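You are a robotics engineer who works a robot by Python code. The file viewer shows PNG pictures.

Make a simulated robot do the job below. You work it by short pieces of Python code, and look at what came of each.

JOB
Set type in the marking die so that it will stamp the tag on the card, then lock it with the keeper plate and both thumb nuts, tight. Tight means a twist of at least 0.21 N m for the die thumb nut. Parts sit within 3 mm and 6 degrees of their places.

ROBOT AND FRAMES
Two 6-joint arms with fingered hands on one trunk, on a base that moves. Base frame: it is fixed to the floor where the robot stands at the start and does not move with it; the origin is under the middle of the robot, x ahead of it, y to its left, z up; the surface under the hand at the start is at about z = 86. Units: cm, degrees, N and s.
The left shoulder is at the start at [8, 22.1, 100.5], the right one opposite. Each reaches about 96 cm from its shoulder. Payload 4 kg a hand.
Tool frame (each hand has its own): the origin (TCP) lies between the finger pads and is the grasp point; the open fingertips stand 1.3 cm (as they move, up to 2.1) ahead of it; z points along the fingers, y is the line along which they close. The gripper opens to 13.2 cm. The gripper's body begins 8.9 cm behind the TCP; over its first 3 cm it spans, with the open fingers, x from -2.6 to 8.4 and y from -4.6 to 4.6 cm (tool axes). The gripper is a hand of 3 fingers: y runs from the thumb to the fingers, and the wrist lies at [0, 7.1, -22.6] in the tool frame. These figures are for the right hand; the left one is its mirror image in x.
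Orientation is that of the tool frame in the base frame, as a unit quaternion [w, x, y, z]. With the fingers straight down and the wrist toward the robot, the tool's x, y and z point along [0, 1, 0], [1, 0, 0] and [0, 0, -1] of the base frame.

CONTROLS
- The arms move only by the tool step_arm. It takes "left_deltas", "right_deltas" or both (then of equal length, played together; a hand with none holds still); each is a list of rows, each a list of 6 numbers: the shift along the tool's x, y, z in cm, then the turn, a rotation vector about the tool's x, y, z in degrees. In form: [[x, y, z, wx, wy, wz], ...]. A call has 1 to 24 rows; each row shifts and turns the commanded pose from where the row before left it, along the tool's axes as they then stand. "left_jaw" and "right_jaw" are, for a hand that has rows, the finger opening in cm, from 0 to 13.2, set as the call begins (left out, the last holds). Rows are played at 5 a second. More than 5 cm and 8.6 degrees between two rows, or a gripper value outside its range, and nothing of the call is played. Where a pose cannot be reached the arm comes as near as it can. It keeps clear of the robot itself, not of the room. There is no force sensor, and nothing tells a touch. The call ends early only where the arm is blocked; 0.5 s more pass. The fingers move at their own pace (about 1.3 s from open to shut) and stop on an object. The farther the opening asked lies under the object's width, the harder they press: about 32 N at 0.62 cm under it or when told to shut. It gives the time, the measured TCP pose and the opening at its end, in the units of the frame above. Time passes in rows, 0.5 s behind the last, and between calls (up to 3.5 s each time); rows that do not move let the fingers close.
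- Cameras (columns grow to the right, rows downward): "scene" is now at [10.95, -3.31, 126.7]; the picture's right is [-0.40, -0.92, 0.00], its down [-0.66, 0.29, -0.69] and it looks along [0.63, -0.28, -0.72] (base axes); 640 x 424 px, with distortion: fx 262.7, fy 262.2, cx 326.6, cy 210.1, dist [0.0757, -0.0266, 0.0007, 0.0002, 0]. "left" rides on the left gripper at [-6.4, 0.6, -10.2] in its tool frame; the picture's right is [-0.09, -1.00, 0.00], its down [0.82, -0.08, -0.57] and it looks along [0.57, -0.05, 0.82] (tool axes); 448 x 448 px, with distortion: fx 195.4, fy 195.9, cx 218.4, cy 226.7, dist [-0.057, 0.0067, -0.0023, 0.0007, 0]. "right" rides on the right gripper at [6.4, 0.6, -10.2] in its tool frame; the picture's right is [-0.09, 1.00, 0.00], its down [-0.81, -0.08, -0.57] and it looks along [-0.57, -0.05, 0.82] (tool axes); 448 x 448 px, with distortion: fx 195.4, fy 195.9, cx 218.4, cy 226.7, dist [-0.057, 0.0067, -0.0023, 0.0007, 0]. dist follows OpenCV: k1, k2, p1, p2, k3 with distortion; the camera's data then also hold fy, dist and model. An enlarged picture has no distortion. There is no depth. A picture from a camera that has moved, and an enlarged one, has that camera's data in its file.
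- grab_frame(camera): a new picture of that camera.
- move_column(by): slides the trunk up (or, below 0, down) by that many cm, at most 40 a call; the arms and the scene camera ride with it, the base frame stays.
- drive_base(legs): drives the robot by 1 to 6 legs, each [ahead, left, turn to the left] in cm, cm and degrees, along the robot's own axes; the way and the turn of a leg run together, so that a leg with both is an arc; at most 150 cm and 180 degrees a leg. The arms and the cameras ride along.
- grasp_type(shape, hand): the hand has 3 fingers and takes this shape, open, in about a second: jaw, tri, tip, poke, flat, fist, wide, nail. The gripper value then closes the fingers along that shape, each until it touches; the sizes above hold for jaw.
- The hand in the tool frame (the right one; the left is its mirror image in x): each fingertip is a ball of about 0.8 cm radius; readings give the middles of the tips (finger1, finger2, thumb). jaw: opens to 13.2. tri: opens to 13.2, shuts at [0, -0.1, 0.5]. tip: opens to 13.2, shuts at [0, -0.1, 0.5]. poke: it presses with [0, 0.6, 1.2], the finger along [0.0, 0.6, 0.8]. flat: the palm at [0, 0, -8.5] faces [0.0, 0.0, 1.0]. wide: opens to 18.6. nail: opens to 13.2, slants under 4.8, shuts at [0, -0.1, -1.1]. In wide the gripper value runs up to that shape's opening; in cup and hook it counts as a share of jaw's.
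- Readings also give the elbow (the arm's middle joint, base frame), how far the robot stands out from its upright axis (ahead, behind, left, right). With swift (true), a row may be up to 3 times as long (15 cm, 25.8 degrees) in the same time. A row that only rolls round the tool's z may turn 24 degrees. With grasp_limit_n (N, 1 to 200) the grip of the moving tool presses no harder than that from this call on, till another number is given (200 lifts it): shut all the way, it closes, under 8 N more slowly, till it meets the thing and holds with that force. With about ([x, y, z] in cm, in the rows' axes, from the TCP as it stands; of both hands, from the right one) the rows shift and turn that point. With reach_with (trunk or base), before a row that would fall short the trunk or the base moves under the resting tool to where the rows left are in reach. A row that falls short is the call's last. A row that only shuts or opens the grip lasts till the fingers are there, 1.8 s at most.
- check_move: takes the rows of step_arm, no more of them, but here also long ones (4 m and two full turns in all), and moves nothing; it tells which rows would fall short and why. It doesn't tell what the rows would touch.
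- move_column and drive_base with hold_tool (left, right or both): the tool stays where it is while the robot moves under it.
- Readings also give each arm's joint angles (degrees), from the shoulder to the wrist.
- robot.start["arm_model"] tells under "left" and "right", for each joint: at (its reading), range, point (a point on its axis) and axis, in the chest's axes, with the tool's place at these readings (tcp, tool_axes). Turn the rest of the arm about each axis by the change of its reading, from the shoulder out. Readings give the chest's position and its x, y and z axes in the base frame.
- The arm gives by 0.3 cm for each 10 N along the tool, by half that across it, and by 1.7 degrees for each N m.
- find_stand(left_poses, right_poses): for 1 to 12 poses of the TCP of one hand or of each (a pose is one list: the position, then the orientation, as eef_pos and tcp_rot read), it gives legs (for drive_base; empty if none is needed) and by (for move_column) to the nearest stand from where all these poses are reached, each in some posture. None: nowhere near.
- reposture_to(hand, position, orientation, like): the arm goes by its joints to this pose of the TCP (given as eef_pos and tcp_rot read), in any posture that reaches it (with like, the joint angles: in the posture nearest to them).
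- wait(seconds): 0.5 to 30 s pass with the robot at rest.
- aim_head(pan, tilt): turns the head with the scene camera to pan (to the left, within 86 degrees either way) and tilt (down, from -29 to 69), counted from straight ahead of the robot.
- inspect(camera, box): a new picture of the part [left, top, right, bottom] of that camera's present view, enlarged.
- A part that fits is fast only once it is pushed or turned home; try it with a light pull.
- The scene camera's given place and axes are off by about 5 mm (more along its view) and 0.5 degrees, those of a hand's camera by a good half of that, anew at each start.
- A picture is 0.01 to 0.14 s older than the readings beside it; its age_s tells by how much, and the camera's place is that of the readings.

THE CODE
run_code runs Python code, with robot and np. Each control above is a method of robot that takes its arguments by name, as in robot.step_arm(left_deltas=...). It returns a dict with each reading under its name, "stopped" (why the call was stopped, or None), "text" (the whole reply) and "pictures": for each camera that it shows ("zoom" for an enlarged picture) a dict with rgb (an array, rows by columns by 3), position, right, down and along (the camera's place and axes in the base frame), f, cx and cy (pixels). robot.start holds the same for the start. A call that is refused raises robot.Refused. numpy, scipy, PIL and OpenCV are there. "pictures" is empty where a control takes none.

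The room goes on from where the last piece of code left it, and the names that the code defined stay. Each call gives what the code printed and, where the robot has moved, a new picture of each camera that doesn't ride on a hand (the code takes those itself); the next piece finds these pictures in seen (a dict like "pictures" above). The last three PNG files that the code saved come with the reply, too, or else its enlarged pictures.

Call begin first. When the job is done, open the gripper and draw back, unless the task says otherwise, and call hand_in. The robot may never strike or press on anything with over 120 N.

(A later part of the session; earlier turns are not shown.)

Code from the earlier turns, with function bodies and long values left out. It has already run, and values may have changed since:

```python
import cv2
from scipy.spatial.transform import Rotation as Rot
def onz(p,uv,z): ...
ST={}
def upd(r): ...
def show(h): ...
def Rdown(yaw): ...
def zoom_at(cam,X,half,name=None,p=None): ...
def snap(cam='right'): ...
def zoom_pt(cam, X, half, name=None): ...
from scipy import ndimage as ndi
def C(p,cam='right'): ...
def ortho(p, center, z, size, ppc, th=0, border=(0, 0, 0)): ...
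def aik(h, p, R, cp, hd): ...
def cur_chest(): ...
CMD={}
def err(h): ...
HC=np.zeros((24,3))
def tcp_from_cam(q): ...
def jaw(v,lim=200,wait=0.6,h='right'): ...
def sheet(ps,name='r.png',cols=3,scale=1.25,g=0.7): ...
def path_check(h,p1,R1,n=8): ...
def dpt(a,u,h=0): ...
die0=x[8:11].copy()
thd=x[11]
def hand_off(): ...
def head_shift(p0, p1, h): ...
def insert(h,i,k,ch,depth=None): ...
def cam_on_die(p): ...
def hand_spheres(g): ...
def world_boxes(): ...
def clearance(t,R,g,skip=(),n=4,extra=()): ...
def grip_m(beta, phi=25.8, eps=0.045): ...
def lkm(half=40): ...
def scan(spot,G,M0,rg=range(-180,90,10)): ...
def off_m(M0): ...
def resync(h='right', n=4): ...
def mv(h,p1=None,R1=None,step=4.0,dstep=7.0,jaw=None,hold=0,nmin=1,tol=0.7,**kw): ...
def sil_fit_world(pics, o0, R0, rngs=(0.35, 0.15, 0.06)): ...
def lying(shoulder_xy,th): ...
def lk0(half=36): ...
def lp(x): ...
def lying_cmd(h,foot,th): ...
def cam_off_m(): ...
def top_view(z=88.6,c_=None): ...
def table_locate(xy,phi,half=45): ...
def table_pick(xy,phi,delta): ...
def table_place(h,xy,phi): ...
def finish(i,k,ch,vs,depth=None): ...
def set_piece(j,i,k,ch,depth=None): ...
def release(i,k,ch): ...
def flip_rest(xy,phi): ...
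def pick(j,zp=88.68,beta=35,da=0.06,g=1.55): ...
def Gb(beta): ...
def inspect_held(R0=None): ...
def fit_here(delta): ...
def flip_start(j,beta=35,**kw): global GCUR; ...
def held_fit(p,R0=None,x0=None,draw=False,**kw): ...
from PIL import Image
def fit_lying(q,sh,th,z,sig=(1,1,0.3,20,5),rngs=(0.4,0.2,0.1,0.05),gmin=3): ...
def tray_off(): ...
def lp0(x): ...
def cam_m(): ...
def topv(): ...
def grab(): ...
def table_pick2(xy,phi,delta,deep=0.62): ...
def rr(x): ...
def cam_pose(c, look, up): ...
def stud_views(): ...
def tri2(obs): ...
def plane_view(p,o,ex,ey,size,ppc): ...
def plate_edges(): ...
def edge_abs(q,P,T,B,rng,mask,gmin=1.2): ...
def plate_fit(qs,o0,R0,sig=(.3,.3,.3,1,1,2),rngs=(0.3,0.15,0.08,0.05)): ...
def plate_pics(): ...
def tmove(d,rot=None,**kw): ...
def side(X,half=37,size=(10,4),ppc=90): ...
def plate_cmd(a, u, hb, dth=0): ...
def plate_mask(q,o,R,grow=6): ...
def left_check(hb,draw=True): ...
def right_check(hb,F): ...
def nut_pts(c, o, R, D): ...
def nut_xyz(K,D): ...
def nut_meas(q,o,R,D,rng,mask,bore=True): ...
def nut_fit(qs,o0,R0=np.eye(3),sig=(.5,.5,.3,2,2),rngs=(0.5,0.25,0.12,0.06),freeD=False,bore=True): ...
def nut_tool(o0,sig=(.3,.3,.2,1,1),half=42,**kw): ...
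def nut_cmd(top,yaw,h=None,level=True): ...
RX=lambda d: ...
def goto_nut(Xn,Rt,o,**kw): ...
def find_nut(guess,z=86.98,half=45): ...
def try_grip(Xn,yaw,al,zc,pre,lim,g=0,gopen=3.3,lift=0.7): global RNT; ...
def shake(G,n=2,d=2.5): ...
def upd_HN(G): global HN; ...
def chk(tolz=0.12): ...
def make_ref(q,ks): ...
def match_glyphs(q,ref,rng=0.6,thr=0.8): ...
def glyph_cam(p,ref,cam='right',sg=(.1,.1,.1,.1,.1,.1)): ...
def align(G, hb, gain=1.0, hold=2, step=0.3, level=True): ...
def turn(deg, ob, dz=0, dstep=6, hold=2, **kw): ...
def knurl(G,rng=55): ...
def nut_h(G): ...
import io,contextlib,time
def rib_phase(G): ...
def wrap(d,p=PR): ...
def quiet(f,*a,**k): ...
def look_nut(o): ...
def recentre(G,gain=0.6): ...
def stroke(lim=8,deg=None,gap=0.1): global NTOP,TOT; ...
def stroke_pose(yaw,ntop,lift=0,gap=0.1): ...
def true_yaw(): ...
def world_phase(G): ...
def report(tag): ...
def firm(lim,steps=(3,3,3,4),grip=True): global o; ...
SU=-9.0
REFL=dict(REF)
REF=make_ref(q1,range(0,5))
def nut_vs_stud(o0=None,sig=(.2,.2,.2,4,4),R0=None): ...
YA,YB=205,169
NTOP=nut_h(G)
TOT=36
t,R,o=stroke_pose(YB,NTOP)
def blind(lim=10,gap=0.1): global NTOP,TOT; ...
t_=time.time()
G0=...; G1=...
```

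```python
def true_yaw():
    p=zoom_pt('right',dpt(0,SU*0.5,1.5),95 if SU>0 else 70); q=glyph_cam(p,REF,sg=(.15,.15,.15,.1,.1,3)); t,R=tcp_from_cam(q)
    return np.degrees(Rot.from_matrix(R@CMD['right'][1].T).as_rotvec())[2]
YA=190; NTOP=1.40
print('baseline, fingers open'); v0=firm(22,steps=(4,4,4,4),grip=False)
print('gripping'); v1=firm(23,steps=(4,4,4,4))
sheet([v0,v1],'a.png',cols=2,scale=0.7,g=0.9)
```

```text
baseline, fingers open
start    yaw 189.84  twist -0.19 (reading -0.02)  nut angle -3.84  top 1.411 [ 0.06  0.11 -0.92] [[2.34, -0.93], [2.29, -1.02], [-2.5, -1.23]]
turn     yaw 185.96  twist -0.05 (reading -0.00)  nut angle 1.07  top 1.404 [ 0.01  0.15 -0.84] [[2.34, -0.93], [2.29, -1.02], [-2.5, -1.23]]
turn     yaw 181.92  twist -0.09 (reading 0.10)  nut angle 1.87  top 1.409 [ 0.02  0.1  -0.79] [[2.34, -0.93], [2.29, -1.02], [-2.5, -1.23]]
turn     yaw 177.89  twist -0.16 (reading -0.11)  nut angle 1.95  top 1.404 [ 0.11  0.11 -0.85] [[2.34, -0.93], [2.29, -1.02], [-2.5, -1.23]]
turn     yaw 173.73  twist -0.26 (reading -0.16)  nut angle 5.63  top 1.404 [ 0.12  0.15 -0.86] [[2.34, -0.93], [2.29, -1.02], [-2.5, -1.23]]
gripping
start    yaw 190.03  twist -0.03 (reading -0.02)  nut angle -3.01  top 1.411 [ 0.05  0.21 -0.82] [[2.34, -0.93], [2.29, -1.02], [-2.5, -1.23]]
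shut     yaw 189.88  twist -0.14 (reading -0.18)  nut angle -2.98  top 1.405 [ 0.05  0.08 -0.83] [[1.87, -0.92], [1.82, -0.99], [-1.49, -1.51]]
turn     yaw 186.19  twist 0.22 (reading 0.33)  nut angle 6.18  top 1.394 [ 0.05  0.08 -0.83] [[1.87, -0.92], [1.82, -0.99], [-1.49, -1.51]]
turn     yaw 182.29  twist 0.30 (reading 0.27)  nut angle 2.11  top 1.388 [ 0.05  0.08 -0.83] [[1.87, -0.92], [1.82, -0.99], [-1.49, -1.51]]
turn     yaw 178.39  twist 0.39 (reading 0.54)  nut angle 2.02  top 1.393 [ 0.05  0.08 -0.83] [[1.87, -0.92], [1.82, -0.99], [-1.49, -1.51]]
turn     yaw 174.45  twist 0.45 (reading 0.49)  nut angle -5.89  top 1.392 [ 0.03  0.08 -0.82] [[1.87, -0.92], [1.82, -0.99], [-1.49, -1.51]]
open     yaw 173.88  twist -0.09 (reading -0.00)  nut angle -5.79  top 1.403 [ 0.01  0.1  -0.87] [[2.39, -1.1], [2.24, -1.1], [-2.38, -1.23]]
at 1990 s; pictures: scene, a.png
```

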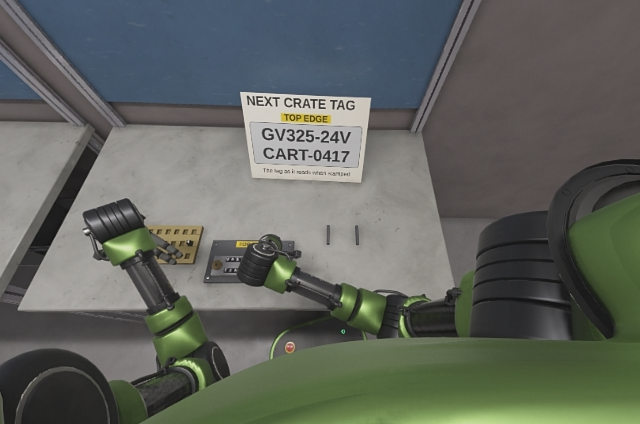

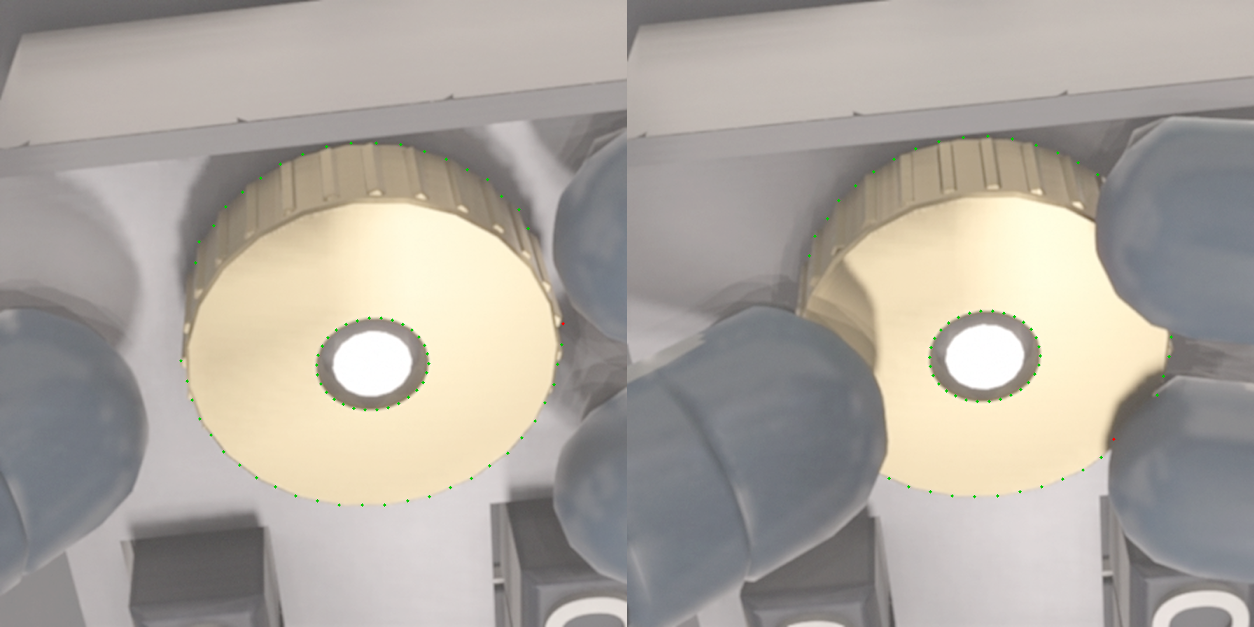

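```python
YA=184; v1=firm(24,steps=(3,3,4))
sheet([v1],'a.png',cols=1,scale=0.7,g=0.9)
```

```text
start    yaw 184.05  twist -0.01 (reading 0.05)  nut angle -0.40  top 1.404 [ 0.02  0.16 -0.89] [[2.39, -1.1], [2.24, -1.1], [-2.54, -1.23]]
shut     yaw 184.03  twist -0.01 (reading 0.14)  nut angle -3.88  top 1.385 [ 0.03  0.04 -0.89] [[1.79, -1.11], [1.78, -0.92], [-1.64, -1.55]]
turn     yaw 181.67  twist 0.67 (reading 0.79)  nut angle -4.69  top 1.389 [ 0.03  0.04 -0.88] [[1.85, -1.0], [1.78, -0.92], [-1.64, -1.55]]
turn     yaw 178.40  twist 0.40 (reading 0.54)  nut angle 3.45  top 1.393 [ 0.03  0.04 -0.88] [[1.85, -1.0], [1.78, -0.92], [-1.64, -1.55]]
turn     yaw 174.33  twist 0.27 (reading 0.33)  nut angle -1.26  top 1.391 [ 0.03  0.03 -0.87] [[1.85, -1.0], [1.78, -0.92], [-1.64, -1.55]]
open     yaw 173.83  twist -0.19 (reading -0.16)  nut angle -1.01  top 1.401 [ 0.02  0.   -0.93] [[2.28, -0.98], [2.34, -0.98], [-2.26, -1.28]]
at 1996 s; pictures: scene, a.png
```

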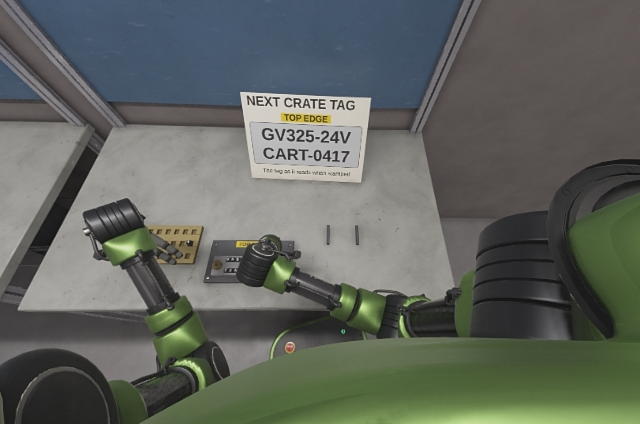

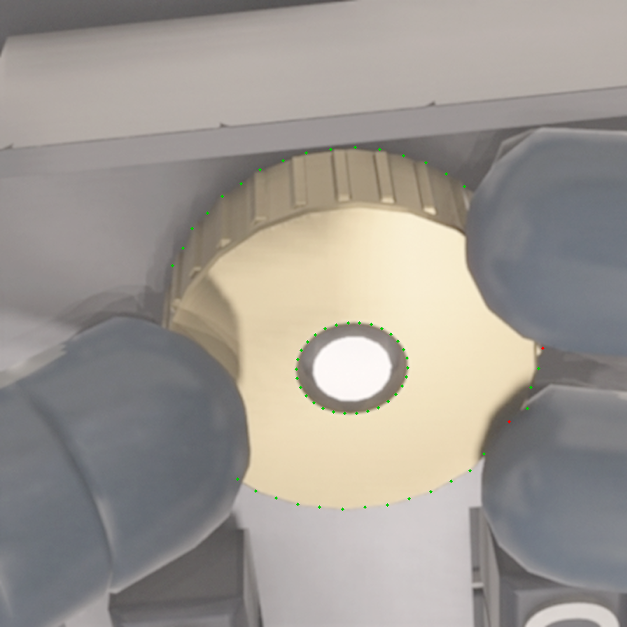

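```python
def fine(lim,n=7,d=1.3,grip=True,gap=0.12):
    global o
    t,R,o=stroke_pose(YA,NTOP,0,gap); mv('right',t,R,hold=1); G=look_nut(o); recentre(G,0.7); mv('right',t,R,hold=1)
    rows=[]; strips=[]
    def rec(tag):
        G=look_nut(o); tw=true_yaw(); rows.append((tag,G['yaw'],tw)); th,g=knurl(G,30)
        g=g[4:26]; g=np.clip((g-ndi.gaussian_filter1d(g,25,axis=1))*6+128,0,255); sh=int(round((G['yaw']-YA+6)*4))
        s=np.full((24,320),0.); s[:22,40+sh:40+sh+240]=g; strips.append(s)
        print('%-6s yaw %.2f twist %.2f'%(tag,G['yaw'],tw),err('right').round(2),G['o'].round(2),np.array(ST['right_fingertips'])[:,2].round(2).tolist())
    rec('start')
    if grip: jaw(0,lim=lim,wait=0); rec('shut')
    for k in range(n): turn(-d,o,hold=0); rec('turn')
    if grip: jaw(3.1,lim=lim,wait=0); rec('open')
    return rows,np.vstack(strips)
YA=184
b,s0=fine(24,grip=False); g_,s1=fine(24)
print(np.array([r_[2] for r_ in g_[2:-1]])-np.array([r_[2] for r_ in b[1:]]))
Image.fromarray(cv2.resize(np.vstack([s0,s1]).astype(np.uint8),None,fx=4,fy=2)).save('a.png')
```

```text
start  yaw 183.85 twist -0.15 [-0.11  0.09  0.06 -0.1   0.1  -0.19] [ 0.05  0.05 -0.86] [-0.96, -0.98, -1.16]
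turn   yaw 182.95 twist 0.29 [-0.02  0.2   0.05 -0.2   0.18  0.3 ] [ 0.06  0.1  -0.82] [-0.96, -0.98, -1.16]
turn   yaw 181.49 twist 0.09 [-0.04  0.19  0.1  -0.22  0.19  0.06] [ 0.05  0.08 -0.77] [-0.96, -0.98, -1.16]
turn   yaw 180.46 twist 0.37 [ 0.    0.23  0.03 -0.23  0.19  0.39] [ 0.15  0.07 -0.8 ] [-0.96, -0.98, -1.16]
turn   yaw 178.94 twist 0.11 [-0.06  0.01  0.16 -0.26  0.19  0.23] [ 0.08  0.04 -0.76] [-0.96, -0.98, -1.16]
turn   yaw 177.64 twist 0.12 [-0.06  0.1   0.04 -0.28  0.03  0.24] [ 0.09 -0.   -0.81] [-0.96, -0.98, -1.16]
turn   yaw 176.35 twist 0.11 [-0.01  0.09  0.03 -0.3   0.2   0.24] [ 0.09  0.06 -0.83] [-0.96, -0.98, -1.16]
turn   yaw 174.91 twist -0.02 [-0.06  0.11  0.04 -0.17  0.03 -0.  ] [ 0.08 -0.01 -0.82] [-0.96, -0.98, -1.16]
start  yaw 183.64 twist -0.40 [ 0.23  0.06  0.15 -0.18  0.02 -0.19] [ 0.09  0.11 -0.8 ] [-0.96, -0.98, -1.16]
shut   yaw 183.70 twist -0.36 [ 0.21  0.08  0.2  -0.17 -0.14 -0.35] [ 0.11  0.09 -0.75] [-1.09, -1.14, -1.5]
turn   yaw 182.97 twist 0.23 [ 0.21  0.08  0.2  -0.19 -0.14  0.3 ] [ 0.12  0.09 -0.76] [-1.09, -1.14, -1.5]
turn   yaw 181.97 twist 0.60 [ 0.21  0.08  0.2  -0.13 -0.06  0.63] [ 0.12  0.09 -0.75] [-1.09, -1.14, -1.5]
turn   yaw 180.53 twist 0.42 [ 0.2   0.07  0.2  -0.4  -0.3   0.39] [ 0.12  0.08 -0.75] [-1.09, -1.14, -1.43]
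turn   yaw 179.58 twist 0.78 [ 0.07  0.13  0.17 -0.41 -0.13  0.72] [ 0.11  0.09 -0.75] [-1.09, -1.14, -1.52]
turn   yaw 178.02 twist 0.48 [ 0.08  0.13  0.17  0.12 -0.22  0.55] [ 0.11  0.09 -0.74] [-1.09, -1.14, -1.52]
turn   yaw 176.74 twist 0.58 [ 0.08  0.12  0.17 -0.06 -0.21  0.64] [ 0.11  0.09 -0.74] [-1.09, -1.14, -1.52]
turn   yaw 175.84 twist 0.96 [ 0.09  0.11  0.17 -0.17 -0.29  0.97] [ 0.1   0.1  -0.74] [-1.09, -1.14, -1.52]
open   yaw 175.10 twist 0.17 [ 0.04 -0.04 -0.02 -0.01 -0.13  0.32] [-0.03  0.16 -0.8 ] [-0.97, -1.08, -1.32]
[-0.059  0.514  0.048  0.669  0.358  0.471  0.98 ]
at 2009 s; pictures: scene, a.png
```

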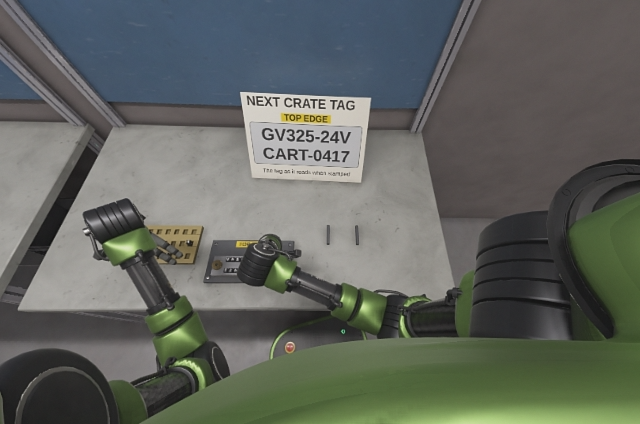

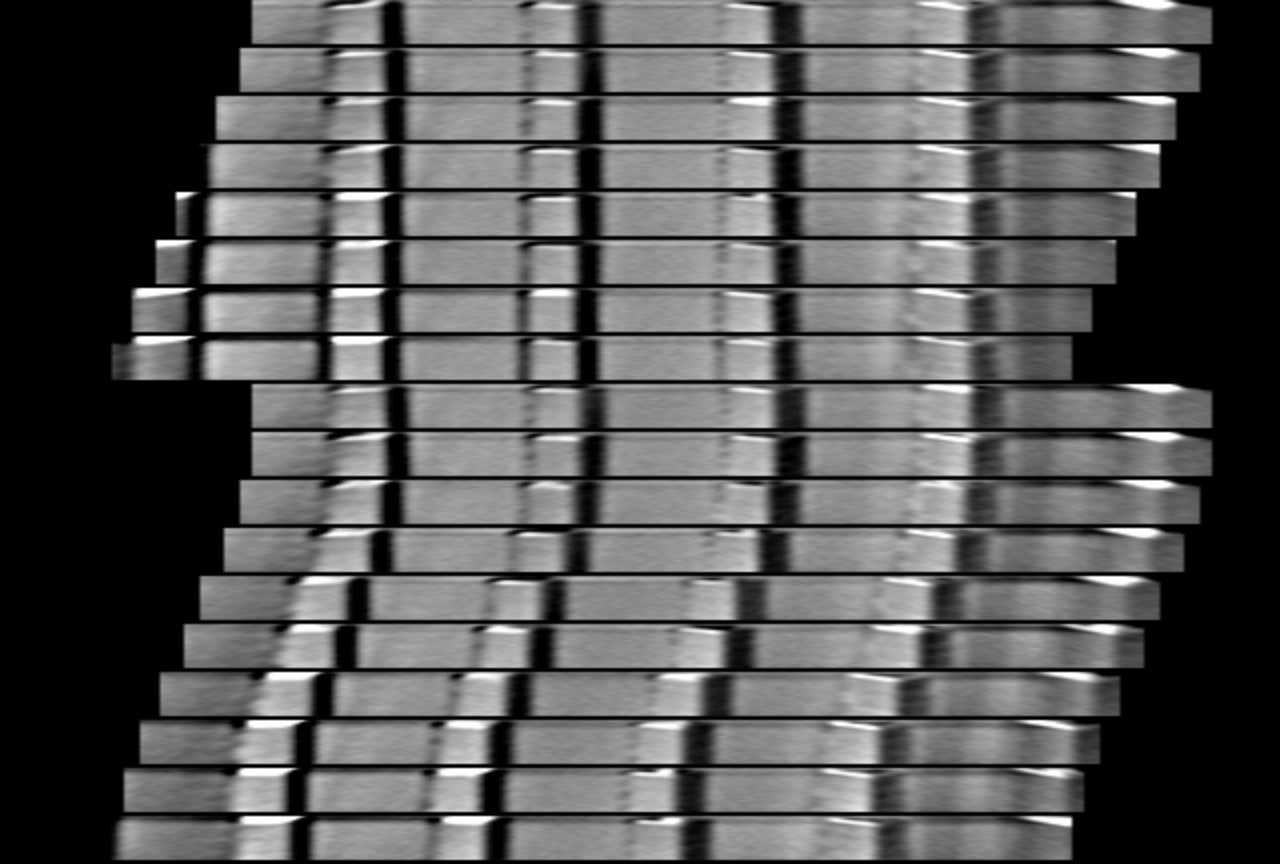

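```python
REFR=dict(REF)
mv('right',CMD['right'][0]+[0,0,8],step=2)
print(path_check('left',[32,12,104],Rdown(245),2).round(0)); mv('left',[32,12,104],Rdown(245))
SU=9.0; REF=dict(REFL); REF.pop((0,4)); NTOP=1.41; YA=176
t,R,o=stroke_pose(YA,NTOP,6,0.1); print(path_check('right',t,R,3).round(0),aik('right',*stroke_pose(168,NTOP,0,0.1)[:2],*cur_chest())[0].round(0))
mv('right',t,R,jaw=3.1,grasp_limit_n=200)
t,R,o=stroke_pose(YA,NTOP,1.5,0.1); mv('right',t,R,step=1.2,hold=2); G=look_nut(o+[0,0,1.5]); print(G['o'],G['h']); recentre(G,1.0)
t,R,o=stroke_pose(YA,NTOP,0,0.1); mv('right',t,R,step=0.4,hold=2)
g_,s1=fine(24,n=4,d=1.3)
Image.fromarray(cv2.resize(s1.astype(np.uint8),None,fx=4,fy=2)).save('a.png')
```

```text
[[  15.   -0.    0.  120.  -19.  -83. -154.]
 [  25.    6.    0.  116.  -16.  -85. -159.]
 [  34.   13.    0.  110.  -14.  -85. -162.]]
[[ -55.    1.    0.  115.  -36.  -99. -122.]
 [ -57.    9.    0.  104.  -36.  -98. -118.]
 [ -59.   17.    0.   92.  -37.  -95. -114.]
 [ -61.   26.    0.   78.  -37.  -92. -110.]] [-61.  27.   0.  66. -38. -88. -97.]
[0.013 0.041 0.679] 1.4272548813453856
start  yaw 176.13 twist 0.13 [ 0.04  0.05  0.07 -0.07 -0.05  0.03] [ 0.01  0.13 -0.76] [-0.97, -0.95, -1.16]
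shut   yaw 176.09 twist 0.09 [ 0.    0.07  0.1  -0.07 -0.05  0.03] [ 0.02  0.1  -0.7 ] [-1.0, -1.12, -1.42]
turn   yaw 174.88 twist 0.23 [ 0.01  0.06  0.1  -0.17  0.04  0.2 ] [ 0.02  0.1  -0.7 ] [-1.0, -1.12, -1.52]
turn   yaw 173.75 twist 0.43 [ 0.01  0.04  0.1  -0.27 -0.04  0.28] [-0.    0.11 -0.7 ] [-1.0, -1.04, -1.52]
turn   yaw 172.79 twist 0.74 [ 0.    0.02  0.11  0.1  -0.3   0.68] [-0.03  0.1  -0.69] [-1.0, -0.98, -1.52]
turn   yaw 171.18 twist 0.39 [-0.05  0.1   0.11 -0.14  0.12  0.44] [-0.05  0.11 -0.68] [-1.0, -0.98, -1.52]
open   yaw 170.66 twist -0.08 [ 0.11  0.13  0.07 -0.17 -0.03 -0.13] [ 0.09  0.17 -0.8 ] [-1.06, -0.98, -1.31]
at 2023 s; pictures: scene, a.png
```

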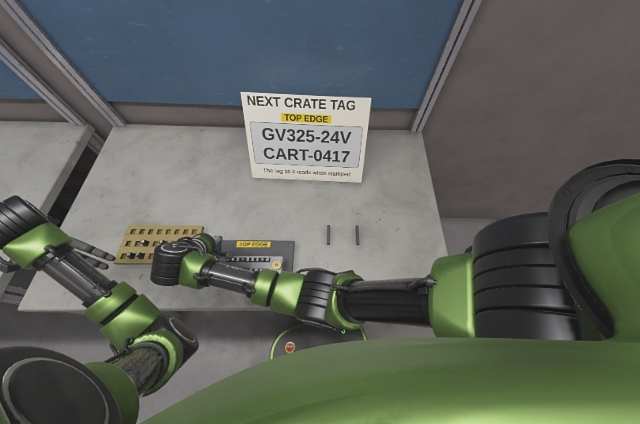

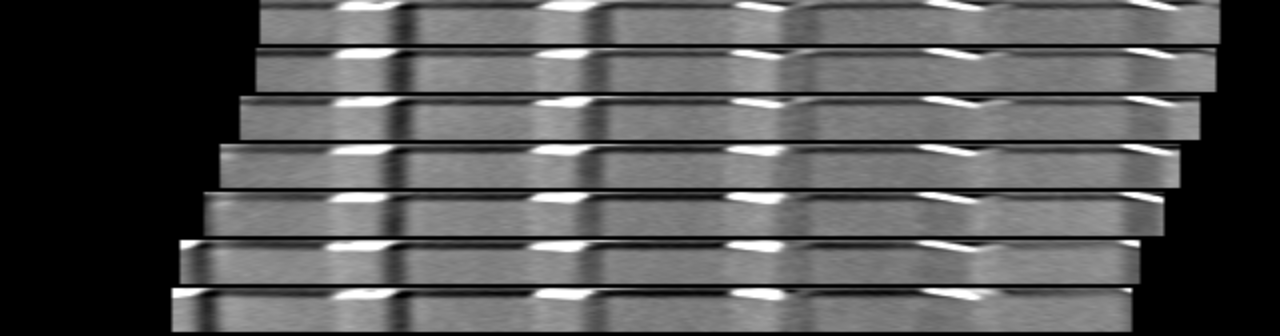

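```python
mv('right',CMD['right'][0]+[0,0,9],step=2)
upd(robot.grasp_type(shape='jaw',hand='right'))
mv('right',dpt(0,7,12),Rdown(174),hold=2)
pa=C(zoom_pt('right',dpt(0,5,1.4),90)); pb=C(zoom_pt('right',dpt(0,-4,1.4),120))
A=ortho(pa,die0,91.1,(24,8),70,thd); B=ortho(pb,die0,91.1,(24,8),70,thd); im=np.hstack([A[:,:800],B[:,800:]])
Image.fromarray(im[:,::-1]).save('a.png')
mv('right',[42,-45,108],Rdown(150)); mv('right',[40,-76,108],Rdown(125),jaw=13.2,hold=2)
ps=snap('scene')
z1=zoom_at('scene',die0,34,p=ps); z2=zoom_at('scene',np.r_[HC[12,:2],88],34,p=ps); z3=zoom_at('scene',np.array([37.3,-56,86.5]),34,p=ps)
for k_,z_ in enumerate((z1,z2,z3)): z_['rgb']=cv2.resize(z_['rgb'],(600,398))
Image.fromarray(np.hstack([z1['rgb'],z2['rgb'],z3['rgb']])).save('b.png')
for uv in ((328,235),(357,235)): print('bar',onz(ps,np.array(uv,float),86.6)[0])
for uv in ((250,178),(361,182)): print('card foot',onz(ps,np.array(uv,float),86.3)[0])
show('right'); show('left')
```

```text
bar [ 38.503 -50.837  86.6  ]
bar [ 37.585 -60.787  86.6  ]
card foot [ 65.164 -23.142  86.3  ]
card foot [ 59.403 -65.618  86.3  ]
right [ 40.18 -76.1  108.16] q [  15.5    0.     0.   135.5  -29.9 -104.5 -146.5] gap 13.12 elbow [9.42, -67.85, 109.16]
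left [ 31.89  12.09 103.8 ] q [  34.1   12.5    0.   111.   -13.5  -85.4 -162.5] gap 13.19 elbow [6.59, -15.6, 110.77]
at 2031 s; pictures: scene, a.png, b.png
```

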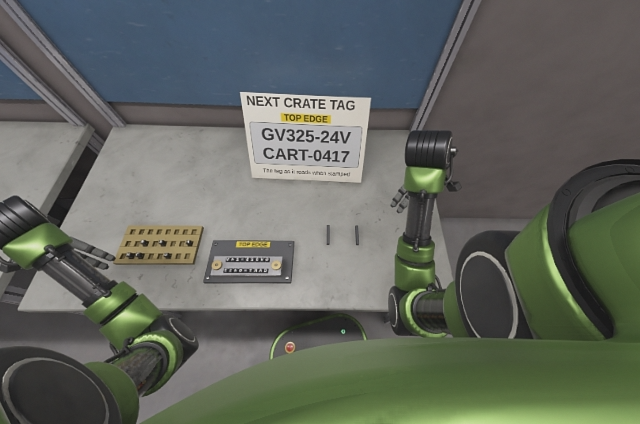

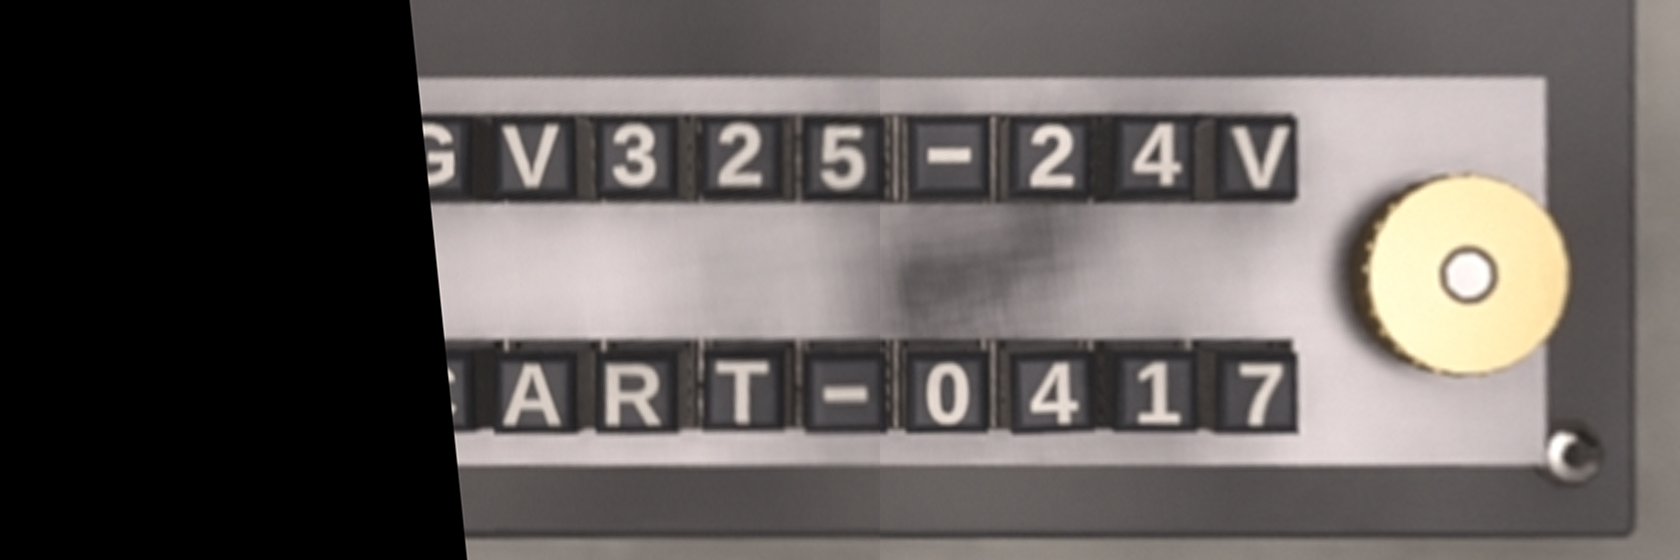

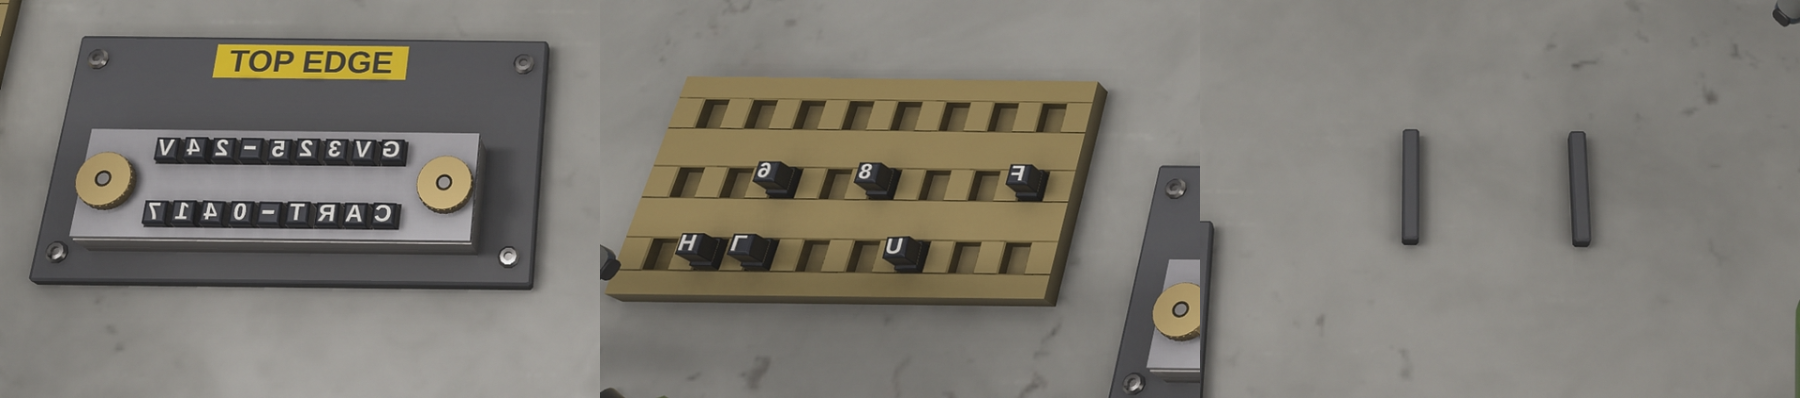

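Request:
hand_in()

```text
Handed in.
```

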